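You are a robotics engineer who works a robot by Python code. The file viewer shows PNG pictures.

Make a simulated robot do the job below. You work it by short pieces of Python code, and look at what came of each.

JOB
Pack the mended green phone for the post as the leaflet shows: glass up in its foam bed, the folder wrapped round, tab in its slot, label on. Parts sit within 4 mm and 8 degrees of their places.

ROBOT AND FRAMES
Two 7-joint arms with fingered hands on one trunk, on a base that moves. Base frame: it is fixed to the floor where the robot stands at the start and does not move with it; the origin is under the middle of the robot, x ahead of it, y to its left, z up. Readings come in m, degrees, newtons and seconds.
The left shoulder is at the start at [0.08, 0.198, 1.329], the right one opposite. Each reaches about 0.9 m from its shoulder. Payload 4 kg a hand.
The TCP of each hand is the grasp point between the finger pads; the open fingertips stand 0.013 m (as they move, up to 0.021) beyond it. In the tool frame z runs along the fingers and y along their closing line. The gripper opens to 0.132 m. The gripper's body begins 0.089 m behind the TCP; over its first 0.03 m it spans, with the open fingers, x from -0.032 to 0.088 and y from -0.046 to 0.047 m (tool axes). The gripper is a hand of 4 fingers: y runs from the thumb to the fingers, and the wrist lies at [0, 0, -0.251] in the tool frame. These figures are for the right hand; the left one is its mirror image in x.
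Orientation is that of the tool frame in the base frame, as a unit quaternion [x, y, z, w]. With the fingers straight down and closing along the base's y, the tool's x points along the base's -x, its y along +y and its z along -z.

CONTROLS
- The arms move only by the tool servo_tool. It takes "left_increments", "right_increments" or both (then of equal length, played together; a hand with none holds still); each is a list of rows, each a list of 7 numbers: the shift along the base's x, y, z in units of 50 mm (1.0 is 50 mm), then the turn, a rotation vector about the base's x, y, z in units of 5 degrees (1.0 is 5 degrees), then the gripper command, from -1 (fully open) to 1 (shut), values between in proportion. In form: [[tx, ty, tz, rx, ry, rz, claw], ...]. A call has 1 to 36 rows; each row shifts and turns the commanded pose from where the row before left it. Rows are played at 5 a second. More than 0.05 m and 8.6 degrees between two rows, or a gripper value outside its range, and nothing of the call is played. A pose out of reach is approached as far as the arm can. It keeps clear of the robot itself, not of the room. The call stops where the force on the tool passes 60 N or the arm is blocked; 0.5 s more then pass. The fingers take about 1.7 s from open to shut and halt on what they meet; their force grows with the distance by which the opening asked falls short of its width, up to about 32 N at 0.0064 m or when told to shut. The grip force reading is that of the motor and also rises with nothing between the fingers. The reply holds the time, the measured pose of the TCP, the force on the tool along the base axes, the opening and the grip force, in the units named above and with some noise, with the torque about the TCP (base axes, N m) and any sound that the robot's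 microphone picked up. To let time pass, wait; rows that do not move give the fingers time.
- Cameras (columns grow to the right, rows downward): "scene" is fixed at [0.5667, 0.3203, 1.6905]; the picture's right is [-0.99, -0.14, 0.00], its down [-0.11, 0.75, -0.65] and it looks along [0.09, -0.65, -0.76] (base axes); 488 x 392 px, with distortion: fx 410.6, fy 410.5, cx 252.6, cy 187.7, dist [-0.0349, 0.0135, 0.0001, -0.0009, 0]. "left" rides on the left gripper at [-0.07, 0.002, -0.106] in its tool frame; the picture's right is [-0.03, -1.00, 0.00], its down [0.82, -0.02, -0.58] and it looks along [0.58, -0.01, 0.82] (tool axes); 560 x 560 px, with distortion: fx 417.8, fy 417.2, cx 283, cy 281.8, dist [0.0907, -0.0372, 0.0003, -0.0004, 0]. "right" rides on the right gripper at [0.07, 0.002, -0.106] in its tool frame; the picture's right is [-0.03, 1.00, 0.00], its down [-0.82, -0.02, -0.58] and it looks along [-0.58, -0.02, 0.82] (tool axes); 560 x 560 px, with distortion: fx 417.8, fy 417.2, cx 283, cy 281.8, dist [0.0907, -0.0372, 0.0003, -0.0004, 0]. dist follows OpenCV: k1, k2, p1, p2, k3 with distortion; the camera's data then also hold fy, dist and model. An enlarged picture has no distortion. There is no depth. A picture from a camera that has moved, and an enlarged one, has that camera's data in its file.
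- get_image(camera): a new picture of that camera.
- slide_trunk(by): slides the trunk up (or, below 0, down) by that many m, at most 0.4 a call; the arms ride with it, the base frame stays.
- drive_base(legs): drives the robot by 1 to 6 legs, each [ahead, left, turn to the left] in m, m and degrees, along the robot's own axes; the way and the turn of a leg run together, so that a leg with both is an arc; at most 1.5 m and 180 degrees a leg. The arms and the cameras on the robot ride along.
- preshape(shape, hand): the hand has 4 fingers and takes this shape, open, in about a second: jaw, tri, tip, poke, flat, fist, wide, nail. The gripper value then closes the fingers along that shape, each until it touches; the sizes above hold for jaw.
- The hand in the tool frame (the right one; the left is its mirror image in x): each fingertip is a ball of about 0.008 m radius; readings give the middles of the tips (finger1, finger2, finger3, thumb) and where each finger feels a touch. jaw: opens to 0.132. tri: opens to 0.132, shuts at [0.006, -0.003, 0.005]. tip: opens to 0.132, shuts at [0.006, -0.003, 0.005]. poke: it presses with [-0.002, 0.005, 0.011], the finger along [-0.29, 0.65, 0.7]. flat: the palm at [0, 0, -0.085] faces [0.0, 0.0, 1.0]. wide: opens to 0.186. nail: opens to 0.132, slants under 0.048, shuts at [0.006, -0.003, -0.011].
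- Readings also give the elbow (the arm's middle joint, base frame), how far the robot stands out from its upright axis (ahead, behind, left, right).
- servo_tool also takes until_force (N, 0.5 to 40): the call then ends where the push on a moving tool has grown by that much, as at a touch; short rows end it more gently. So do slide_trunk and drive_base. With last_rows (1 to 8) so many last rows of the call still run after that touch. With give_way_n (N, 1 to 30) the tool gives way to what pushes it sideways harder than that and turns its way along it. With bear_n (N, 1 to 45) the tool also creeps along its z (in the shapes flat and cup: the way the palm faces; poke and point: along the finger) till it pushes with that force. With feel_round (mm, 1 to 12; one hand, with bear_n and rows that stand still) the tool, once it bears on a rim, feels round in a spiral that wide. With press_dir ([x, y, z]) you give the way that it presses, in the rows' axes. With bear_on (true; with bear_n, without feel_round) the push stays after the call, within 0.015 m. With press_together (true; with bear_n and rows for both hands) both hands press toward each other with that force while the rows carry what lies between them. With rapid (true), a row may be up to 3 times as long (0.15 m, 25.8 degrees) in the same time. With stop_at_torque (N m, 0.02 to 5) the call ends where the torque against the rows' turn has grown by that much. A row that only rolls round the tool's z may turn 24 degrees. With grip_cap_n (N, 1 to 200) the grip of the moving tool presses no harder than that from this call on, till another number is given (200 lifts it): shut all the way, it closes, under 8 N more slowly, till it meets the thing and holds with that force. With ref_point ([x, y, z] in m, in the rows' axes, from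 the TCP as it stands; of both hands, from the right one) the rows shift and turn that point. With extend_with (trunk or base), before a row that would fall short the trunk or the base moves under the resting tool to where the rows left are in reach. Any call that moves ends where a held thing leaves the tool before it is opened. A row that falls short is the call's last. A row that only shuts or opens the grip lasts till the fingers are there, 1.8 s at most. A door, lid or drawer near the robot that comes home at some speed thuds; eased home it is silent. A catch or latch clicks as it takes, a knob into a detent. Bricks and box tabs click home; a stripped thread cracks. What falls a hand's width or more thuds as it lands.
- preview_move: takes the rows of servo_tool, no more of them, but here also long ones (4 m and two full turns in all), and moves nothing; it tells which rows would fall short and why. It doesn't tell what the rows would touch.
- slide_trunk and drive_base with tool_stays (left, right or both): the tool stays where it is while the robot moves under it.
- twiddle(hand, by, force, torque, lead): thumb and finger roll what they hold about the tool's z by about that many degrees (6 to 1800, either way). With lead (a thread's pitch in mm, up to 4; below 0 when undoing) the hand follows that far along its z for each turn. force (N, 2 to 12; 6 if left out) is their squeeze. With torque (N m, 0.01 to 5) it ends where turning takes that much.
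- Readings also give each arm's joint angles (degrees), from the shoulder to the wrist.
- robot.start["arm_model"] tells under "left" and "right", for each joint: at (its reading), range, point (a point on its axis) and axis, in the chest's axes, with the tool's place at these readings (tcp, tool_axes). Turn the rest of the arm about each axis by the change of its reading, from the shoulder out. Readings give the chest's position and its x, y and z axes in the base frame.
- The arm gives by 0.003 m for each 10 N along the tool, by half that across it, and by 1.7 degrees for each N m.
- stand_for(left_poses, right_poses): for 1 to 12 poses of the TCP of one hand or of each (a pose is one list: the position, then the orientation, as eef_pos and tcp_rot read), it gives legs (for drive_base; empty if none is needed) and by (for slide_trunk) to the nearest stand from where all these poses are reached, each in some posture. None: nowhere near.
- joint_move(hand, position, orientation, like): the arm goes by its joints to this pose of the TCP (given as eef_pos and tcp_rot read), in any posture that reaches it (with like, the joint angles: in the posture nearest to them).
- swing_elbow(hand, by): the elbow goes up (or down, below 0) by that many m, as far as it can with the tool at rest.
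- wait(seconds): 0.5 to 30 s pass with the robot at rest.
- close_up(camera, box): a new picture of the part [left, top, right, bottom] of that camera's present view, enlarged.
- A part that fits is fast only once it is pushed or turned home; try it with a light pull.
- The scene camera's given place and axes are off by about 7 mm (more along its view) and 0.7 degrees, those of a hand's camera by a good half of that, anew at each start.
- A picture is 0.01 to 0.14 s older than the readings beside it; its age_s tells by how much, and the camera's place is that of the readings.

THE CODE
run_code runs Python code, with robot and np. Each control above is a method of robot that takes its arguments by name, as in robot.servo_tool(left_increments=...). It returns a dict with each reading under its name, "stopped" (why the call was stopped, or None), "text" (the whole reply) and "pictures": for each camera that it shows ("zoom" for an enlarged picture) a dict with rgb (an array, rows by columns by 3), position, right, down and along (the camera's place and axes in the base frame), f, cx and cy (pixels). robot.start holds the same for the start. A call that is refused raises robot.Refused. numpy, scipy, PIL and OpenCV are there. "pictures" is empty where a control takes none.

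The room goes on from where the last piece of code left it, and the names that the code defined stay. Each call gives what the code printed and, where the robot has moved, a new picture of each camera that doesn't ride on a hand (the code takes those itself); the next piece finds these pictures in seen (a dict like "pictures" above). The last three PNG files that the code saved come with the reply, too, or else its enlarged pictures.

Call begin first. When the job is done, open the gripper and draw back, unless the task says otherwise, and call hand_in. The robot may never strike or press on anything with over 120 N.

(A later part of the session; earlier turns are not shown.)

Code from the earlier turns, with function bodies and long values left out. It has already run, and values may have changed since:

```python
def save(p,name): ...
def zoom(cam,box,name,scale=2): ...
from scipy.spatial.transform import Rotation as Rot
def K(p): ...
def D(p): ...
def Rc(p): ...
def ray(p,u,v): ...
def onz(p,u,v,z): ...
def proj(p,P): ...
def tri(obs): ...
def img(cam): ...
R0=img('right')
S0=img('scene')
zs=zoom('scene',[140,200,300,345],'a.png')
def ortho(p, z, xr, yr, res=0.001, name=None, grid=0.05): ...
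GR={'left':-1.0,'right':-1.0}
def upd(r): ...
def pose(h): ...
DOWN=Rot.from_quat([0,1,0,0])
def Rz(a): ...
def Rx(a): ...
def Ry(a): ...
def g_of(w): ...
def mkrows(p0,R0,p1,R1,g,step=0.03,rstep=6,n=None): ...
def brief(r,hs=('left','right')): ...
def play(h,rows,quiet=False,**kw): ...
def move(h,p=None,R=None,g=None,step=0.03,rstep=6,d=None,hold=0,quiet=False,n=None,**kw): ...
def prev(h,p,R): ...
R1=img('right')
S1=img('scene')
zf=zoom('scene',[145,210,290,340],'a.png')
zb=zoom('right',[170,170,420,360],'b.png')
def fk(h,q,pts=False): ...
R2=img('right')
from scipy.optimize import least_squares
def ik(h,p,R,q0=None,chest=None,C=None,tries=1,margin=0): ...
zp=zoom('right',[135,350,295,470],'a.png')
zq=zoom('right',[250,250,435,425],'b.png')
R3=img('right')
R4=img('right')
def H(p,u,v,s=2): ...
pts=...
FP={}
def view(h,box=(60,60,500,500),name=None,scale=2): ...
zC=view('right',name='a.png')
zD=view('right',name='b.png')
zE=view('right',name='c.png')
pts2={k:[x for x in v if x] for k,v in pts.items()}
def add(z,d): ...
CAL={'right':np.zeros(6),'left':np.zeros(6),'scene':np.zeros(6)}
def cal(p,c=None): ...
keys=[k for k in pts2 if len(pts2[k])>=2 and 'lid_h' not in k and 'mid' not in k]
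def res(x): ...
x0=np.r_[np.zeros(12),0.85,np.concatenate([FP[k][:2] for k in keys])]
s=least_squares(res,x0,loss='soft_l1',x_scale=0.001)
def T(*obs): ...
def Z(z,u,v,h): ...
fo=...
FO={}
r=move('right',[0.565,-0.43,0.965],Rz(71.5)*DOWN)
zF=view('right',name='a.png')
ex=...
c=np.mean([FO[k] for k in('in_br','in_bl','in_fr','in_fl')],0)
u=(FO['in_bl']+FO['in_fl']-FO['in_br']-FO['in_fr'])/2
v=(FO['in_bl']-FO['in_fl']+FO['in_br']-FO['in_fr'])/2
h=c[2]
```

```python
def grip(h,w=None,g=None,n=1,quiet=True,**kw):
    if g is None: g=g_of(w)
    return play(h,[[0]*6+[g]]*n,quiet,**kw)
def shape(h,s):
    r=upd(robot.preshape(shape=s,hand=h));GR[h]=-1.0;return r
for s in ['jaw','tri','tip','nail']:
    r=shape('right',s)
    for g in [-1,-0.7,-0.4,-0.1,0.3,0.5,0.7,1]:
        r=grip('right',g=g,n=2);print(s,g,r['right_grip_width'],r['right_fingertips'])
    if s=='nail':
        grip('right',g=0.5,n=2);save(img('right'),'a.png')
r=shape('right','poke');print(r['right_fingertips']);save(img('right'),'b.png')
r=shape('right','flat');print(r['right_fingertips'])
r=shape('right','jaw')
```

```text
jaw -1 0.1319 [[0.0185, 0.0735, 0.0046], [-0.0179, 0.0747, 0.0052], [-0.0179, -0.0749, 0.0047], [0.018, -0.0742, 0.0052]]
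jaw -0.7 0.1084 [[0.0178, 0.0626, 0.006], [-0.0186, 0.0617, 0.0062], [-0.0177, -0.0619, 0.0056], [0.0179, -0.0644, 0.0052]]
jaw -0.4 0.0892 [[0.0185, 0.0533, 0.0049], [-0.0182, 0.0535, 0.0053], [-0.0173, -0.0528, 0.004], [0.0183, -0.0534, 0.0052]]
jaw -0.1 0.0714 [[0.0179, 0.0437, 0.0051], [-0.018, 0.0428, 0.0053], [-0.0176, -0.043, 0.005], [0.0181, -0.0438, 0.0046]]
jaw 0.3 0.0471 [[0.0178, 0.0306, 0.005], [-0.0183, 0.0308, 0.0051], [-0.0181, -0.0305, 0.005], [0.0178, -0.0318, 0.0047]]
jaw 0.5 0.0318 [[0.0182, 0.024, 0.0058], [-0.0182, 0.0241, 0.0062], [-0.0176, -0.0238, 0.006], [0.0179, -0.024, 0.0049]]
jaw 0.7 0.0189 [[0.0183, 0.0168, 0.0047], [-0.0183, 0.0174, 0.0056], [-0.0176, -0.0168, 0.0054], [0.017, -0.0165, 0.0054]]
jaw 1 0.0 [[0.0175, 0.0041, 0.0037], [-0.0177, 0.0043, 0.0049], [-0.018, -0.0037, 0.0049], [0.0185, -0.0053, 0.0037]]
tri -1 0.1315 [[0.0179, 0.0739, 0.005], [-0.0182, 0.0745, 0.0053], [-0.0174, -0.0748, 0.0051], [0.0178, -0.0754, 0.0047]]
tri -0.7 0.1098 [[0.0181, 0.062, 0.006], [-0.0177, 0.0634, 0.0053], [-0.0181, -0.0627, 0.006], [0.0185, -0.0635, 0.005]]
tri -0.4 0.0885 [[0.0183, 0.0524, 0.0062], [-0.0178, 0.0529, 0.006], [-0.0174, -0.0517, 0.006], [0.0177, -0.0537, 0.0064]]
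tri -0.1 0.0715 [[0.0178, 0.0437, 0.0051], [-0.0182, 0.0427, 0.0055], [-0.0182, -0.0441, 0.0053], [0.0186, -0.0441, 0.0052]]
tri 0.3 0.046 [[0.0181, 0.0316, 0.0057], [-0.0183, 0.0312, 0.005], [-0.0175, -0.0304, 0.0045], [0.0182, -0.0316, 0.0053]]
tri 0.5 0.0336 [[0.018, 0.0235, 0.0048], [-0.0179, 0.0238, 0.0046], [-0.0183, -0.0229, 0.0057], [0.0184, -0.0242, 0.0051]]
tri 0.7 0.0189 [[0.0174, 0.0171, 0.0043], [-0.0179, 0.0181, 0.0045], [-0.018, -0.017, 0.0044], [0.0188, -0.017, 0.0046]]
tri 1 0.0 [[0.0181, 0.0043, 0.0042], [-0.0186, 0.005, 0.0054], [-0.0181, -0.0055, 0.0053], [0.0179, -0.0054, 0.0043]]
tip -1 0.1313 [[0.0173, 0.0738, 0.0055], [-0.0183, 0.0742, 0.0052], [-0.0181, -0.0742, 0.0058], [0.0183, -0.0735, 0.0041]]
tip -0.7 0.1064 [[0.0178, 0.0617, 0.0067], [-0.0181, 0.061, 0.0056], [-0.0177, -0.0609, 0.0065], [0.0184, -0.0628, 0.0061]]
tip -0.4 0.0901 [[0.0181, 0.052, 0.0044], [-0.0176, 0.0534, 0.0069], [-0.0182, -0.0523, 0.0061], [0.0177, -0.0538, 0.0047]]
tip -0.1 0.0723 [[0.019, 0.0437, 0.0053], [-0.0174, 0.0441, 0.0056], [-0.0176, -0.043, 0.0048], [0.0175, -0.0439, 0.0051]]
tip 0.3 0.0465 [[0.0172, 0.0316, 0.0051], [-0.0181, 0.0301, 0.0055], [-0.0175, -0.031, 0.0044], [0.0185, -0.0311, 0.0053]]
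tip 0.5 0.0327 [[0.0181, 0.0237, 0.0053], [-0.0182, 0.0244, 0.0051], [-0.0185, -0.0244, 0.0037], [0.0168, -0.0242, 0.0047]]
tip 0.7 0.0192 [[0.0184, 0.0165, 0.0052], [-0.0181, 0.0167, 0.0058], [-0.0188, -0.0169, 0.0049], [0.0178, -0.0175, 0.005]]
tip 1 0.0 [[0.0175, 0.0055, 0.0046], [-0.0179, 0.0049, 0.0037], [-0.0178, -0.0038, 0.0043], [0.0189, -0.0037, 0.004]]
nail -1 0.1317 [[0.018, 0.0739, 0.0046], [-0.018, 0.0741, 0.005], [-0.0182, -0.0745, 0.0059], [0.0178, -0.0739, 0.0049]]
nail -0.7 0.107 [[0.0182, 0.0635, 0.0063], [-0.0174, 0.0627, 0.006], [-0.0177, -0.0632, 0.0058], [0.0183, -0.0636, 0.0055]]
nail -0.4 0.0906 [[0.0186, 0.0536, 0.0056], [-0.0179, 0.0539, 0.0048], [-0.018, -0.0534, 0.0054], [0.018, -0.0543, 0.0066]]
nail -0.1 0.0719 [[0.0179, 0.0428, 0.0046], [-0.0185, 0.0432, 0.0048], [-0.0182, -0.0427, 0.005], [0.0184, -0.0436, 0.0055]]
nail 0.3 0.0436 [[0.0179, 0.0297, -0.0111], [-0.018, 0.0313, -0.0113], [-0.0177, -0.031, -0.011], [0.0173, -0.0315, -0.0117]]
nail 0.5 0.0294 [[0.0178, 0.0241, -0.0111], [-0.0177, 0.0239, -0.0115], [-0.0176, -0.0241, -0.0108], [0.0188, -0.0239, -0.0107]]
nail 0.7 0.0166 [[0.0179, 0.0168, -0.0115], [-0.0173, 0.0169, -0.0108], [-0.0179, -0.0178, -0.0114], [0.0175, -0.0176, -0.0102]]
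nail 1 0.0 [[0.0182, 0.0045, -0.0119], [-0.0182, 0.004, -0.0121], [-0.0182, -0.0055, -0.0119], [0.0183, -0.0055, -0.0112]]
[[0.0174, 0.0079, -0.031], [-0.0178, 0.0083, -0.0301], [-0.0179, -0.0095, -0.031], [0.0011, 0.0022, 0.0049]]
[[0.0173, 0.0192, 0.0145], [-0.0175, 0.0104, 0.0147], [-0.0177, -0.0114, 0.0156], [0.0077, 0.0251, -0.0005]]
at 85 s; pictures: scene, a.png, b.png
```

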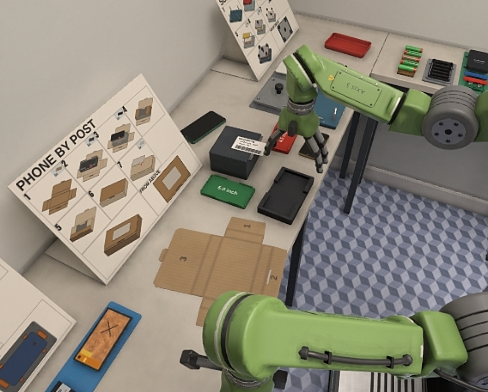

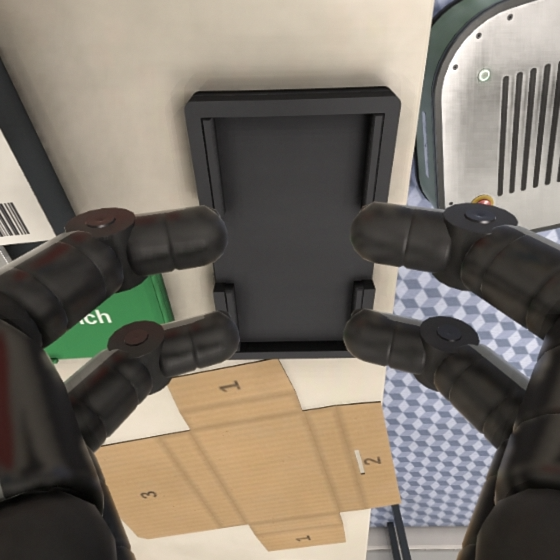

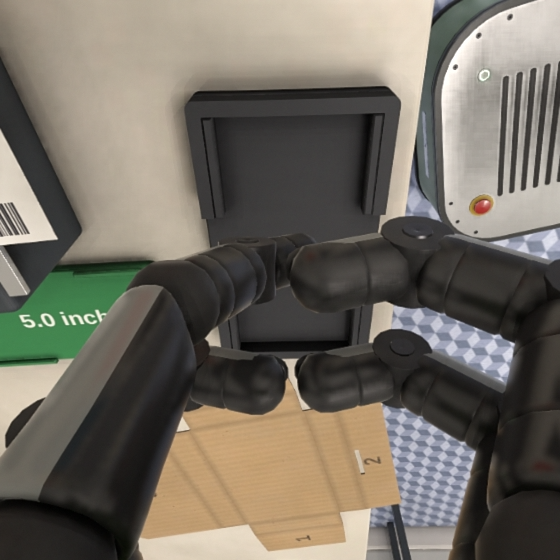

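```python
zg=zoom('scene',[170,95,340,225],'a.png');zg['hand']='scene'
lab={'near_r':[(zq,437,225),(zg,566,299)],'near_l':[(zq,876,265),(zg,531,368)],'far_l':[(zq,697,807),(zg,351,322)],'far_r':[(zq,325,777),(zg,390,256)],
'pr_top_fl':[(zq,1062,500),(zg,437,400)],'pr_top_bl':[(zq,845,1045),(zg,226,347)],'pr_top_br':[(zq,42,985),(zg,323,196)],'bar_l':[(zq,1021,437),(zg,450,391)],'bar_r':[(zq,192,362),(zg,526,255)]}
LB={}
for k,o in lab.items(): X,e=T(*o);LB[k]=X;print(k,X,e)
print('tray',Z(zE,597,848,0.856),Z(zE,858,848,0.856))
for uv in [(195,335),(1060,605),(875,835),(62,588)]: print('phone',Z(zp,*uv,0.859))
```

```text
near_r [ 0.6393 -0.5014  0.9261] [0.0005, 0.0005]
near_l [ 0.6505 -0.4527  0.9261] [0.0005, 0.0005]
far_l [ 0.7382 -0.473   0.9259] [0.0004, 0.0004]
far_r [ 0.7272 -0.5215  0.9257] [0.0003, 0.0003]
pr_top_fl [ 0.6908 -0.4285  0.924 ] [0.0003, 0.0003]
pr_top_bl [ 0.7942 -0.4513  0.9236] [0.0005, 0.0005]
pr_top_br [ 0.7681 -0.5653  0.9228] [0.0007, 0.0007]
bar_l [ 0.6841 -0.4343  0.9226] [0.002, 0.002]
bar_r [ 0.6608 -0.532   0.9224] [0.0016, 0.0016]
tray [ 0.66  -0.394  0.856] [ 0.6799 -0.3257  0.856 ]
phone [ 0.79   -0.6697  0.859 ]
phone [ 0.8673 -0.5501  0.859 ]
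phone [ 0.9257 -0.5885  0.859 ]
phone [ 0.8447 -0.7069  0.859 ]
at 85 s; pictures: a.png
```

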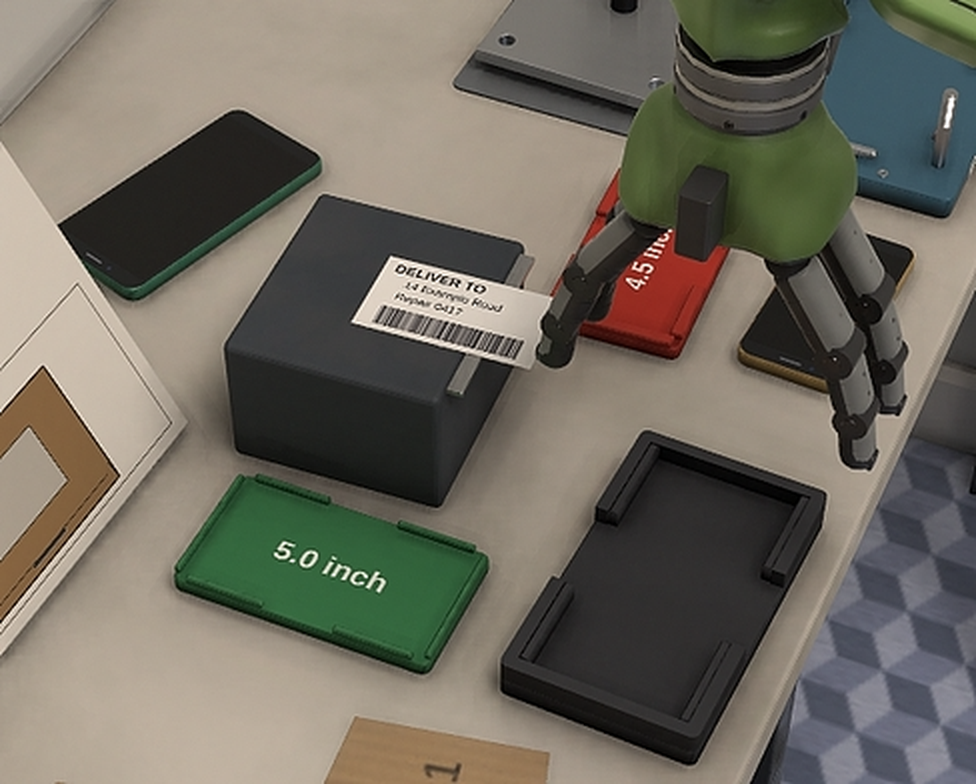

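```python
def goto(h,p,R=None,tol=0.0006,it=3,quiet=False,**kw):
    r=move(h,p,R,quiet=True,hold=1,**kw)
    for i in range(it):
        if r['stopped']: break
        p0,R0=pose(h)
        if np.linalg.norm(p0-np.array(p))<tol and (R is None or (R*R0.inv()).magnitude()<0.004): break
        r=move(h,p,R,quiet=True,hold=1)
    if not quiet: brief(r,(h,))
    return r
def dirv(a): return np.array([np.cos(np.radians(a)),np.sin(np.radians(a)),0])
FC=np.array([0.579,-0.3818,0]);fa=71.2
gp=FC-0.05*dirv(fa)
grip('right',0.112,n=2)
r=goto('right',gp+[0,0,0.90],Rz(fa)*DOWN)
save(img('right'),'a.png')
r=move('right',gp+[0,0,0.855],step=0.003,until_force=2.5)
print(r['text'])
save(img('right'),'b.png')
```

```text
t=89.3 stop=None
 right p=[ 0.563  -0.4306  0.9002] q=[-0.582  0.813  0.001 -0.004] F=[-0.4, -0.6, -0.5] M=[0.03, -0.02, 0.0] w=0.1113 gf=0.2
  # right joints allow a turn about the tool's z of: [220.0, -140.0]
t=92.8 stop=stopped in row 15 (right hand): the force on the tool changed by as much as was asked; the commanded pose now lies on the row's line, as far along as the tool got
 right p=[ 0.5636 -0.4289  0.863 ] q=[-0.582  0.813  0.    -0.003] F=[-0.6, 0.4, 0.3] M=[-0.02, -0.07, 0.01] w=0.1113 gf=0.1
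  # right_touch: [-, -, [-0.0205, -0.0692, 0.0131], -] | right joints allow a turn about the tool's z of: [210.0, -140.0] | stopped in row 15 (right hand): the force on the tool changed by as much as was asked; the commanded pose now lies on the row's line, as far along as the tool got
t: 92.8
left_eef_pos: [0.5993, 0.1604, 1.0184]
left_tcp_rot: [0.043, 0.999, 0.0, 0.0]
left_force: [-0.2, 0.0, -1.0]
left_moment: [0.0, 0.0, 0.01]
left_grip_width: 0.1318
left_grip_force: 0.0
left_shape: jaw
left_fingertips: [[-0.0177, 0.0742, 0.0053], [0.0178, 0.0742, 0.0048], [0.0178, -0.0739, 0.0047], [-0.0184, -0.0739, 0.005]]
left_joint angles: [16.6, -25.3, 78.7, 59.3, 119.8, 148.0, -166.9]
left_elbow: [0.3084, 0.0995, 1.1879]
right_eef_pos: [0.5636, -0.4289, 0.863]
right_tcp_rot: [-0.582, 0.813, 0.0, -0.003]
right_force: [-0.6, 0.4, 0.3]
right_moment: [-0.02, -0.07, 0.01]
right_grip_width: 0.1113
right_grip_force: 0.1
right_shape: jaw
right_fingertips: [[0.0177, 0.0641, 0.0046], [-0.0179, 0.0637, 0.0054], [-0.0189, -0.063, 0.0048], [0.0182, -0.0632, 0.0049]]
right_touch: [-, -, [-0.0205, -0.0692, 0.0131], -]
right_joint angles: [12.7, -19.1, 61.3, 48.2, 144.1, 110.2, -34.4]
right_elbow: [0.2708, -0.3345, 1.1514]
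right joints allow a turn about the tool's z of: [210.0, -140.0]
trunk travel left (down, up): [-0.818, 0.022]
robot x, y, heading: [0.1284, -0.111, -4.8]
stands out: [0.543, 0.275, 0.39, 0.378]
chest position: [0.1313, -0.1077, 1.4075]
chest axes: [[0.9963, -0.0855, -0.0019], [0.0855, 0.9963, 0.0001], [0.0019, -0.0002, 1.0]]
stopped in row 15 (right hand): the force on the tool changed by as much as was asked; the commanded pose now lies on the row's line, as far along as the tool got
at 93 s; pictures: scene, a.png, b.png
```

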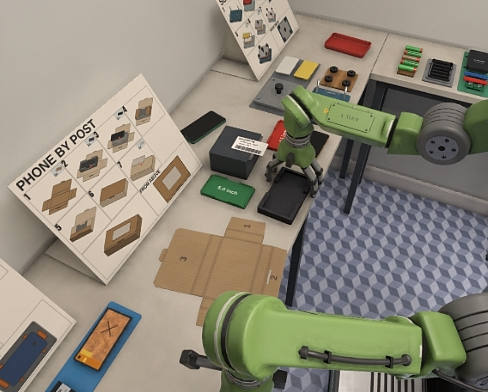

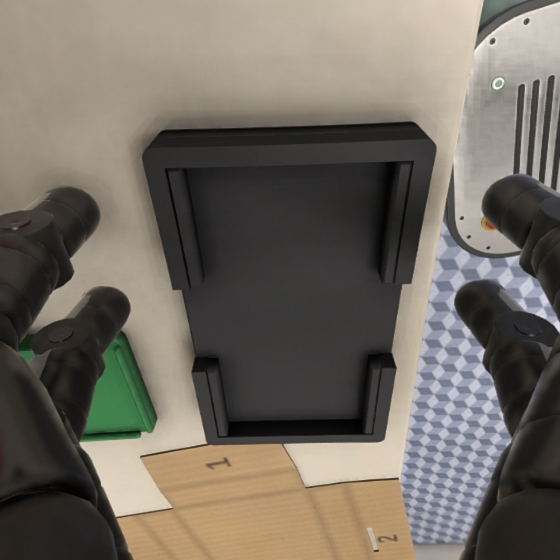

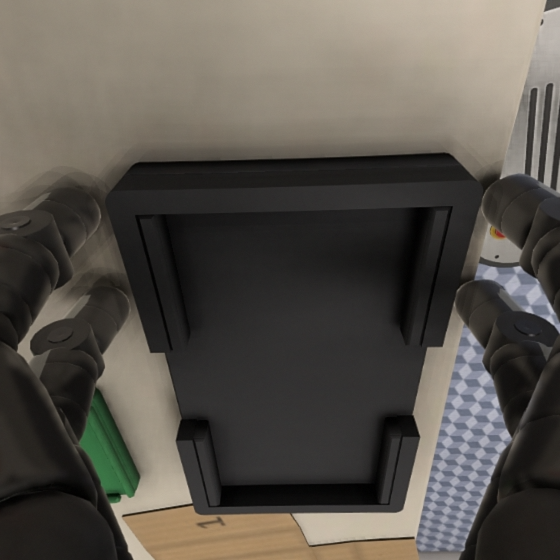

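```python
r=goto('right',gp+[0,0,0.8665],Rz(fa)*DOWN)
r=grip('right',g=0.0,n=4,quiet=False,grip_cap_n=6)
print(r['right_fingertips'])
pg,Rg=pose('right')
r=move('right',d=[0,0,0.035],step=0.008,hold=1)
zG=view('right',(40,60,540,560),name='a.png')
```

```text
t=95.0 stop=None
 right p=[ 0.5621 -0.4293  0.8667] q=[-0.585  0.811  0.004  0.001] F=[0.9, -0.2, -0.3] M=[0.01, -0.01, -0.01] w=0.1113 gf=0.1
  # right joints allow a turn about the tool's z of: [210.0, -140.0]
t=96.8 stop=None
 right p=[ 0.562  -0.4293  0.8666] q=[-0.585  0.811  0.004  0.001] F=[0.1, -0.4, 0.7] M=[0.0, -0.01, 0.0] w=0.0930 gf=5.9
  # left_mean force: [0.07, -0.04, 0.07] | right_mean force: [-0.05, 0.12, 0.09] | right_touch: [[0.0178, 0.0454, 0.0043], [-0.0175, 0.0462, 0.0061], [-0.018, -0.0499, 0.0054], [0.0181, -0.0509, 0.0027]] | right joints allow a turn about the tool's z of: [210.0, -140.0]
[[0.0174, 0.0521, 0.0056], [-0.018, 0.0514, 0.0063], [-0.0176, -0.0554, 0.0048], [0.0177, -0.0559, 0.0062]]
t=98.4 stop=None
 right p=[ 0.5639 -0.4291  0.9025] q=[-0.586  0.81   0.003  0.001] F=[0.2, -0.5, 0.1] M=[-0.01, 0.01, 0.01] w=0.0921 gf=6.3
  # right_touch: [[0.0182, 0.0457, 0.0051], [-0.0182, 0.0454, 0.0058], [-0.0179, -0.0505, 0.005], [0.0173, -0.0499, 0.0022]] | right joints allow a turn about the tool's z of: [220.0, -140.0]
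at 99 s; pictures: scene, a.png
```

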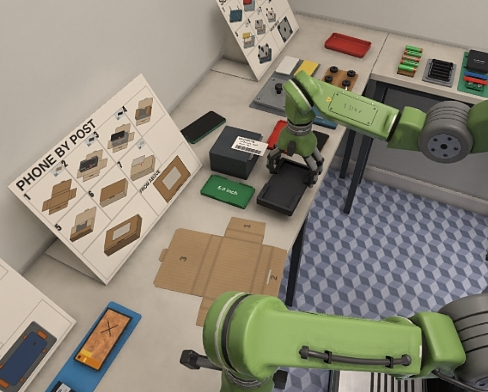

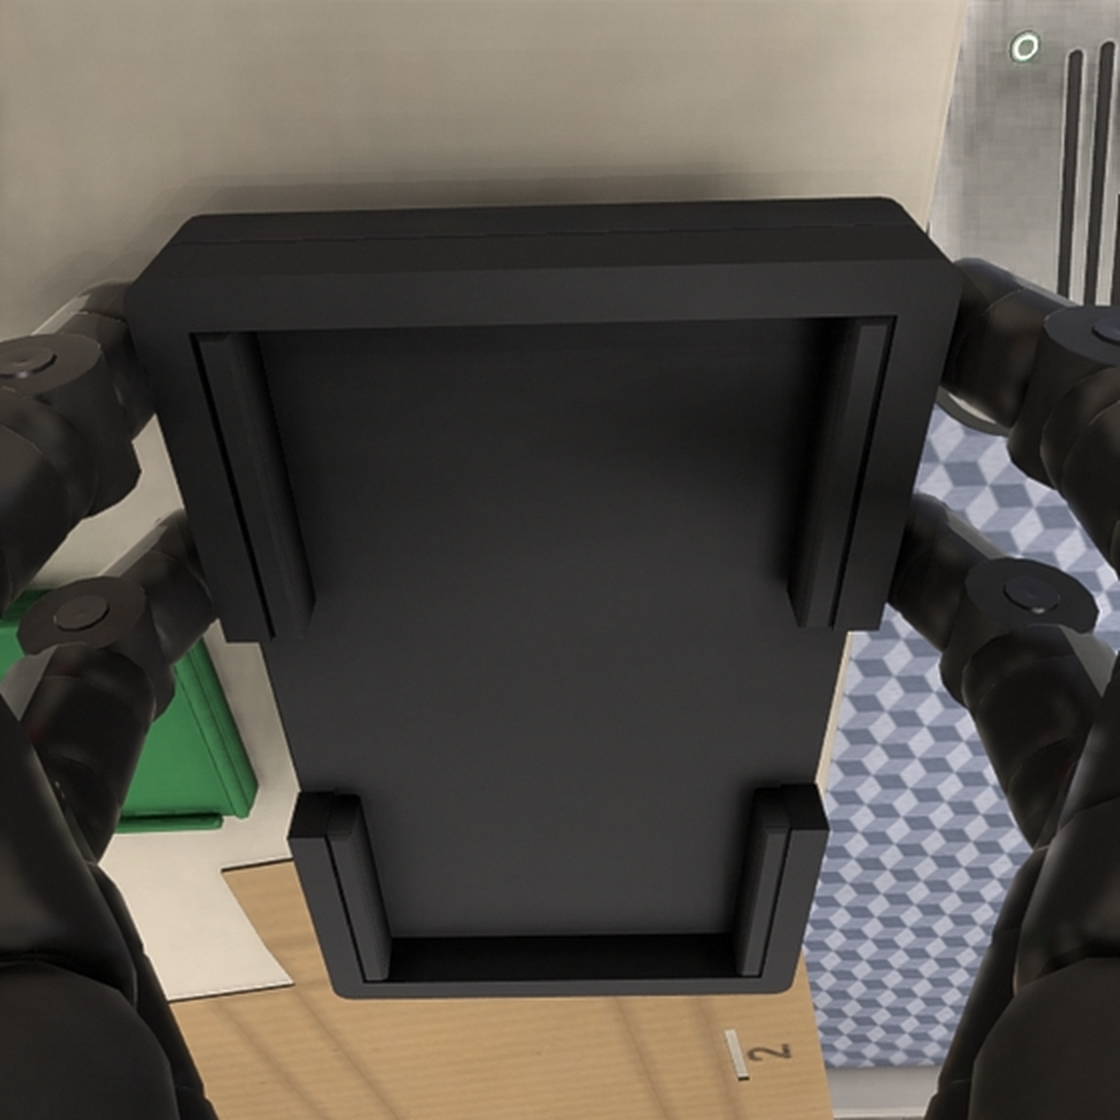

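```python
# foam frame: X = back (width axis), Y = left (length axis), origin top centre
FM={'in_br':(0.0409,-0.0739,0),'in_bl':(0.0409,0.0739,0),'in_fr':(-0.0409,-0.0739,0),'in_fl':(-0.0409,0.0739,0),'gap_br':(0.0477,-0.0238,0),'gap_bl':(0.0477,0.0238,0),'gap_fr':(-0.0477,-0.0238,0),'gap_fl':(-0.0477,0.0238,0)}
def fitpose(model,obs,p0,yaw0,flat=False,zfix=None):
    def mk(x):
        R=Rz(x[3]) if flat else Rot.from_euler('zyx',[x[3],x[4],x[5]],degrees=True)
        p=np.array(x[:3]); 
        if zfix is not None: p[2]=zfix
        return p,R
    def f(x):
        p,R=mk(x);o=[]
        for z,k,u,v in obs:
            c,uu,vv=H(cal(z),u,v);o+=list(proj(c,p+R.apply(model[k]))[0]-[uu,vv])
        return np.r_[o,1e-3*x[4:6],1e-3*(x[2]-p0[2])]
    s=least_squares(f,np.r_[p0,yaw0,0,0],x_scale=[.001]*3+[1]*3)
    p,R=mk(s.x);print('pose',p,R.as_euler('zyx',degrees=True),'rms px %.2f'%np.std(s.fun));return p,R
o={'in_br':(190,333),'in_fr':(896,316),'in_bl':(364,983),'in_fl':(762,977),'gap_br':(225,643),'gap_fr':(881,630),'gap_bl':(288,839),'gap_fl':(829,830)}
pf,Rf=fitpose(FM,[(zG,k,*uv) for k,uv in o.items()],[0.58,-0.38,0.907],-18.8)
pt,Rt=pose('right')
f_in=Rt.inv().apply(pf-pt);Rf_in=Rt.inv()*Rf;print(f_in,(DOWN*Rf_in).as_euler('zyx',degrees=True))
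BC=np.mean([FP[k] for k in('base_fr','base_br','base_bl','base_fl')],0)
u=FP['base_bl']+FP['base_fl']-FP['base_br']-FP['base_fr'];ba=np.degrees(np.arctan2(u[1],u[0]))-90;print(BC,ba)
Rt1=Rz(ba)*Rf_in.inv(); 
pt1=BC+[0,0,0.022]-Rt1.apply(f_in);print(pt1,Rt1.as_quat())
r=move('right',[0.59,-0.33,0.905],Rz(78)*DOWN,step=0.02,quiet=True)
r=goto('right',pt1+[0,0,0.012],Rt1,step=0.02)
zH=view('right',(40,60,540,560),name='a.png')
zs2=zoom('scene',[185,205,295,315],'b.png');zs2['hand']='scene'
```

```text
pose [ 0.5814 -0.3815  0.909 ] [-18.3811   0.2952  -0.2433] rms px 0.49
[-0.0508 -0.0014 -0.0064] [-89.991    0.618   -0.0084]
[ 0.68   -0.1476  0.8517] -5.644783648248676
[ 0.6737 -0.198   0.8667] [-0.6714  0.7411  0.0037  0.0039]
t=105.0 stop=None
 right p=[ 0.6737 -0.1972  0.8778] q=[-0.672  0.741  0.004  0.004] F=[-0.7, -0.6, -0.6] M=[-0.03, 0.0, 0.0] w=0.0921 gf=6.4
  # right_touch: [[0.0185, 0.0456, 0.0047], [-0.0178, 0.0458, 0.0051], [-0.018, -0.0498, 0.0052], [0.0185, -0.0498, 0.0023]] | right joints allow a turn about the tool's z of: [190.0, -160.0]
at 106 s; pictures: scene, a.png, b.png
```

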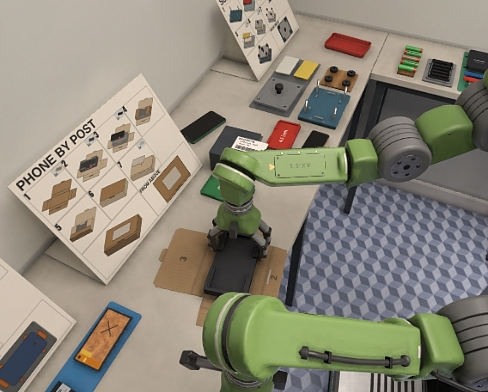

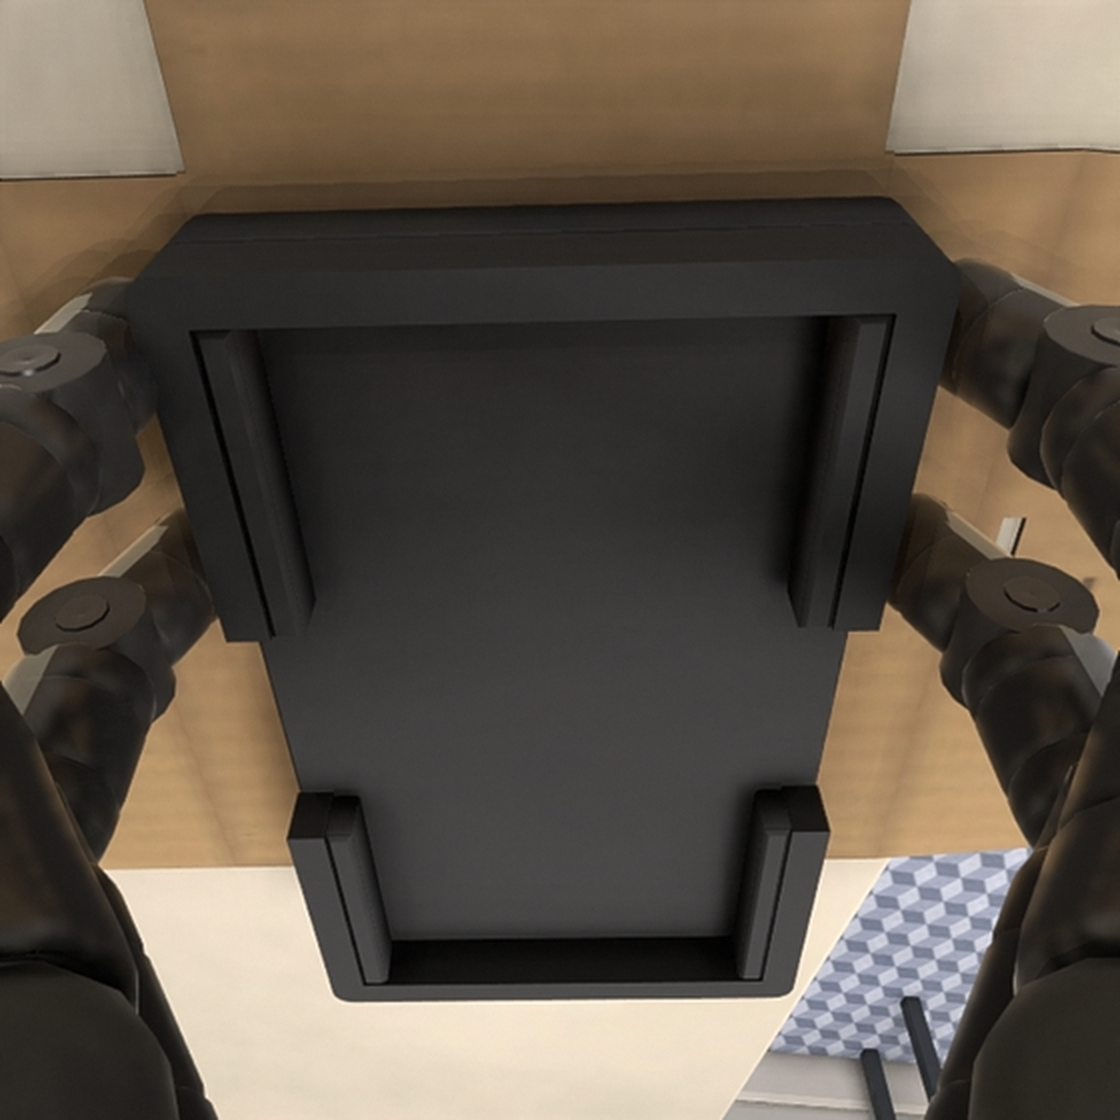

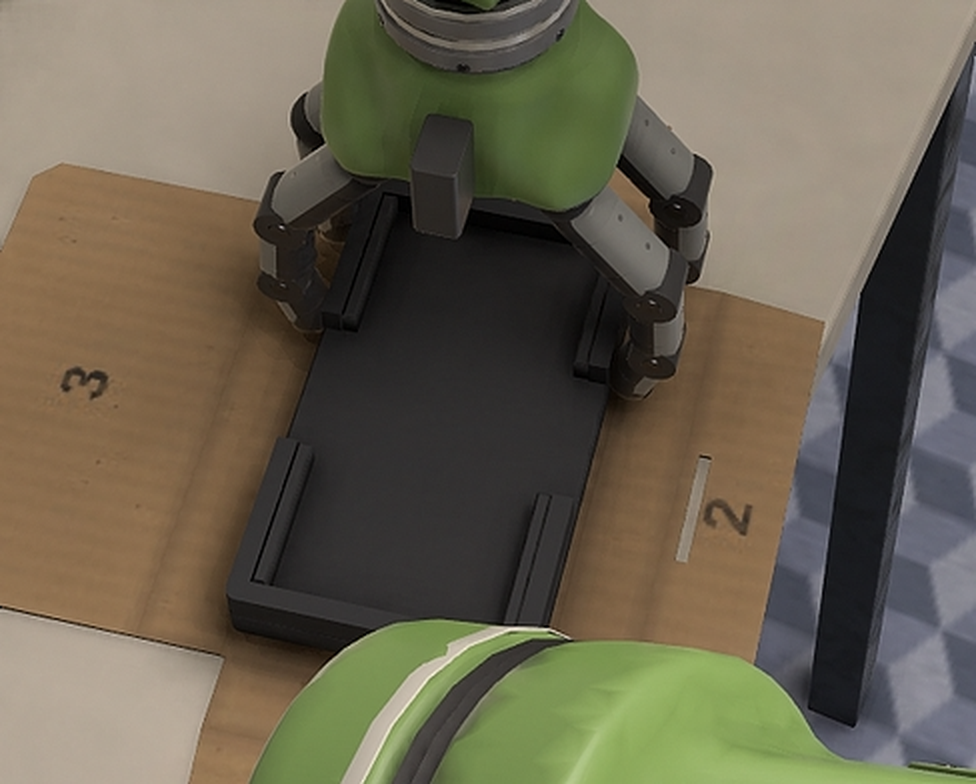

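```python
a=Z(zH,184,173,0.8517);b=Z(zH,887,153,0.8517);print(a,FP['base_br'],b,FP['base_fr'],np.linalg.norm(a-b))
print(Z(zH,104,867,0.8517),Z(zH,950,854,0.8517))
o={'in_br':(190,331),'in_fr':(896,314),'in_bl':(364,985),'in_fl':(763,979),'gap_br':(225,642),'gap_fr':(881,630),'gap_bl':(287,840),'gap_fl':(830,831)}
pf,Rf=fitpose(FM,[(zH,k,*uv) for k,uv in o.items()],[0.68,-0.148,0.885],-5)
mid=(a+b)/2;c2=mid+0.0828*dirv(ba+90);print(c2,BC,np.degrees(np.arctan2(*(a-b)[1::-1])))
ll=(Z(zH,104,867,0.8517)-Z(zH,950,854,0.8517));print(np.degrees(np.arctan2(ll[1],ll[0])),(Z(zH,104,867,0.8517)-mid)@dirv(ba+90))
```

```text
[ 0.7213 -0.2345  0.8517] [ 0.7201 -0.2347  0.8517] [ 0.6241 -0.2252  0.8517] [ 0.6237 -0.2256  0.8517] 0.09769090066155554
[ 0.7975 -0.0768  0.8517] [ 0.5956 -0.0573  0.8517]
pose [ 0.6797 -0.1481  0.8854] [-5.5564 -0.0293  0.1397] rms px 0.44
[ 0.6808 -0.1475  0.8517] [ 0.68   -0.1476  0.8517] -5.502949487944043
-5.53307239610982 0.1645866274731748
at 106 s; pictures: none, as the robot has not moved
```

```python
pt,Rt=pose('right')
tg=pt+[0.0008,0.0005,0]
r=goto('right',tg+[0,0,-0.008],Rt,step=0.004)
r=move('right',tg+[0,0,-0.014],Rt,step=0.001,until_force=1.5)
zI=view('right',(40,60,540,560))
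r=grip('right',0.112,n=3,quiet=False)
r=move('right',d=[0,0,0.03],step=0.008,quiet=True)
r=goto('right',[0.675,-0.20,0.97],Rz(84.4)*DOWN)
zJ=view('right',(60,60,500,500),name='a.png')
```

```text
t=108.0 stop=None
 right p=[ 0.6747 -0.197   0.8701] q=[-0.672  0.741  0.004  0.004] F=[0.3, 0.9, 0.5] M=[0.02, -0.01, 0.01] w=0.0921 gf=6.4
  # right_touch: [[0.0177, 0.0462, 0.0047], [-0.0173, 0.046, 0.0053], [-0.0183, -0.0503, 0.0056], [0.0175, -0.0496, 0.002]] | right joints allow a turn about the tool's z of: [190.0, -160.0]
t=109.5 stop=stopped in row 5 (right hand): the force on the tool changed by as much as was asked; the commanded pose now lies on the row's line, as far along as the tool got
 right p=[ 0.6747 -0.1967  0.8683] q=[-0.672  0.741  0.003  0.003] F=[0.3, -0.3, 0.9] M=[-0.04, 0.03, 0.02] w=0.0921 gf=5.8
  # right_touch: [[0.0178, 0.0459, 0.0051], [-0.0181, 0.0463, 0.0048], [-0.0181, -0.0504, 0.0047], [0.0178, -0.0497, 0.0018]] | right joints allow a turn about the tool's z of: [190.0, -160.0] | stopped in row 5 (right hand): the force on the tool changed by as much as was asked; the commanded pose now lies on the row's line, as far along as the tool got
t=111.8 stop=None
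 right p=[ 0.6747 -0.1969  0.8678] q=[-0.672  0.741  0.004  0.004] F=[0.3, 0.2, 0.0] M=[0.0, 0.0, 0.01] w=0.1109 gf=0.0
  # left_mean force: [0.15, 0.08, -0.13] | right_mean force: [0.09, -0.07, 0.41] | right joints allow a turn about the tool's z of: [190.0, -160.0]
t=115.7 stop=None
 right p=[ 0.6755 -0.2001  0.9685] q=[-0.672  0.74  -0.002 -0.001] F=[-0.5, 0.3, -0.1] M=[0.0, 0.02, 0.04] w=0.1111 gf=0.0
  # right joints allow a turn about the tool's z of: [210.0, -150.0]
at 116 s; pictures: scene, a.png
```

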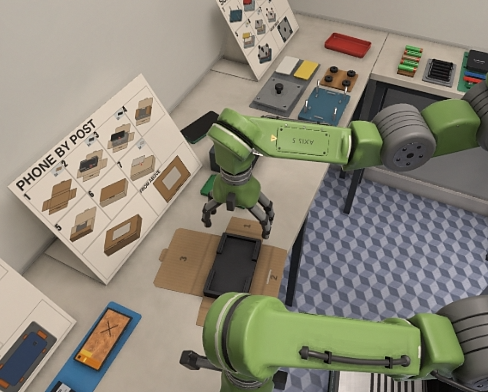

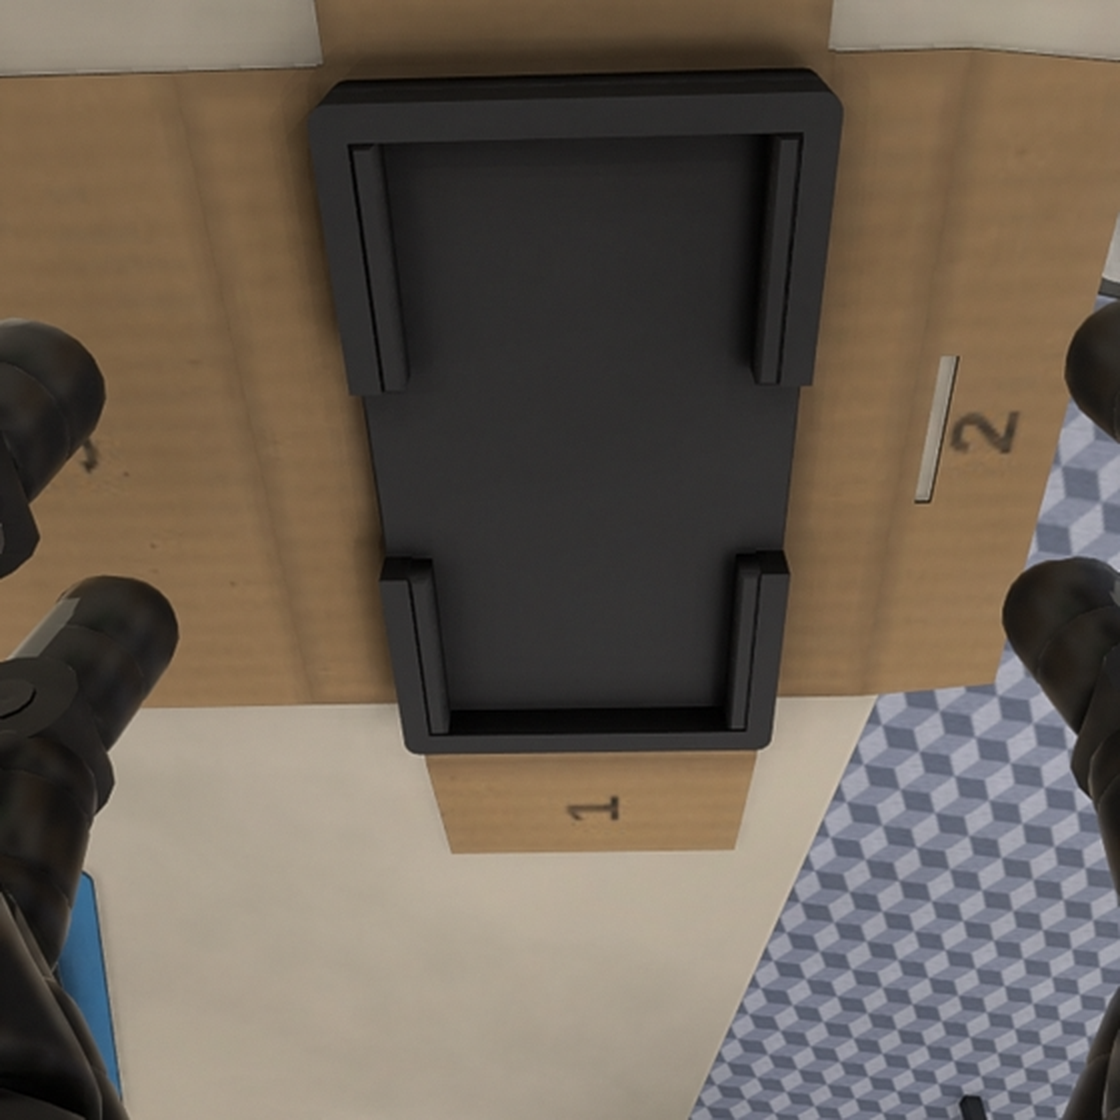

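```python
BM={k:Rz(-ba).apply(v-BC) for k,v in FP.items() if k in keys}
for k,v in BM.items(): print(k,v)
o={'in_br':(348,144),'in_fr':(803,133),'in_bl':(430,734),'in_fl':(747,730),'gap_br':(348,395),'gap_fr':(813,385),'gap_bl':(380,582),'gap_fl':(789,574)}
pf,Rf=fitpose(FM,[(zJ,k,*uv) for k,uv in o.items()],[0.68,-0.148,0.8737],-5,flat=True)
o={'base_br':(323,66),'base_fr':(829,50),'L_tip_b':(451,853),'L_tip_f':(735,849),'F_tip_l':(995,683),'slot_r_in':(941,356),'slot_l_in':(915,503)}
pb,Rb=fitpose(BM,[(zJ,k,*uv) for k,uv in o.items()],BC,-5,flat=True)
PH=np.array([0.857,-0.629,0.865])
for yaw in (-33+90,-33-90):
    print(robot.stand_for(right_poses=[list(PH)+list((Rz(yaw)*DOWN).as_quat()),list(PH+[0,0,0.11])+list((Rz(yaw)*DOWN).as_quat())])['text'])
print(Z(zF,905,200,0.3),Z(zF,905,200,0.2))
print(tri([H(cal(zF),1072,45),(cal(R1),0,0)]) if 0 else '')
for (u,v) in [(150,100),(186,235),(100,280)]: print(Z(S1,u*2,v*2,0.85))
```

```text
base_fr [-0.0484 -0.0832  0.    ]
base_br [ 0.0484 -0.0827  0.    ]
base_bl [0.0486 0.0828 0.    ]
base_fl [-0.0486  0.0831  0.    ]
R_tip_b [ 0.045  -0.1468  0.    ]
R_tip_f [-0.0437 -0.1467  0.    ]
L_tip_b [0.0442 0.1462 0.    ]
L_tip_f [-0.0442  0.1464  0.    ]
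F_tip_r [-0.111  -0.0789  0.    ]
F_tip_l [-0.1113  0.0785  0.    ]
slot_r_in [-0.0804 -0.0195  0.    ]
slot_l_in [-0.0807  0.0195  0.    ]
slot_r_out [-0.0843 -0.0195  0.    ]
lid_r1 [ 0.1614 -0.0828  0.    ]
lid_r2 [ 0.1695 -0.0747  0.    ]
lid_l1 [0.1615 0.0825 0.    ]
lid_l2 [0.1696 0.0751 0.    ]
tab_r0 [ 0.1695 -0.018   0.    ]
tab_r2 [ 0.1804 -0.0139  0.    ]
tab_l0 [0.1697 0.0179 0.    ]
pose [ 0.681  -0.1471  0.8728] [-5.6809  0.     -0.    ] rms px 0.55
pose [ 0.6805 -0.1474  0.8512] [-5.5727  0.     -0.    ] rms px 0.41
legs: [[0.225, -0.075, 0.0]]
by: -0.2
legs: [[0.225, -0.075, 0.0]]
by: -0.2
[ 0.3942 -0.1965  0.3   ] [ 0.3748 -0.1571  0.2   ]

[ 1.0653 -0.7492  0.85  ]
[ 0.8142 -0.2289  0.85  ]
[ 0.9802 -0.0817  0.85  ]
at 116 s; pictures: scene
```

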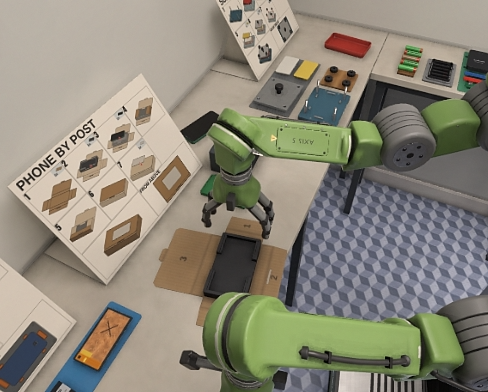

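```python
r=move('left',[0.52,0.26,1.02],Rz(70)*DOWN,quiet=True)
r=move('left',[0.36,0.46,1.02],Rz(170)*DOWN);print(r['left_joint angles'])
r=move('right',[0.58,-0.40,1.02],Rz(-10)*Ry(-20)*DOWN);print(r['right_joint angles'])
R5=img('right');R5['hand']='right';save(R5,'a.png')
S2=img('scene');S2['hand']='scene'
```

```text
t=123.1 stop=None
 left p=[0.3602 0.4621 1.019 ] q=[ 0.996 -0.087 -0.002 -0.001] F=[0.1, 1.1, -0.2] M=[0.03, -0.04, 0.0] w=0.1318 gf=0.0
  # left joints allow a turn about the tool's z of: [130.0, -230.0]
[75.3, -17.0, 69.8, 61.5, 116.7, 151.5, -53.6]
t=127.1 stop=None
 right p=[ 0.5786 -0.3984  1.0199] q=[ 0.084  0.981 -0.018  0.174] F=[-0.4, -0.1, -0.3] M=[0.02, 0.02, 0.03] w=0.1111 gf=0.0
  # right joints allow a turn about the tool's z of: [140.0, -150.0]
[8.8, -24.6, 50.3, 97.5, 134.6, 129.2, 40.1]
at 127 s; pictures: scene, a.png
```

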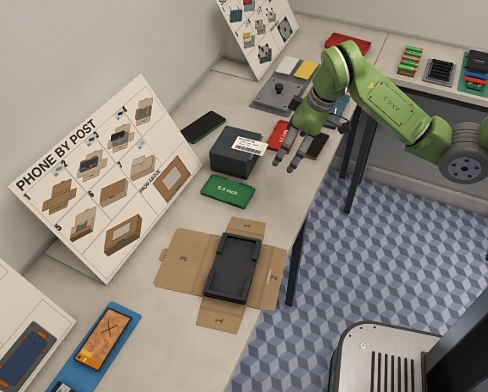

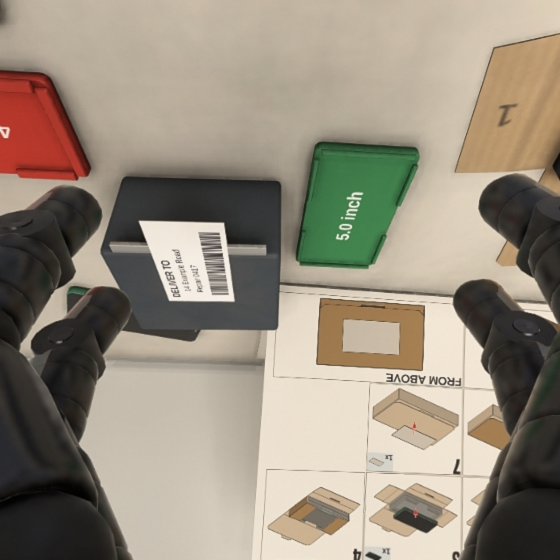

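```python
zK=view('right',(305,275,435,405),name='a.png')
zL=view('right',(255,335,480,560),name='b.png')
zM=zoom('scene',[100,65,220,215],'c.png');zM['hand']='scene'
```

```text
at 128 s; pictures: scene, a.png, b.png, c.png
```

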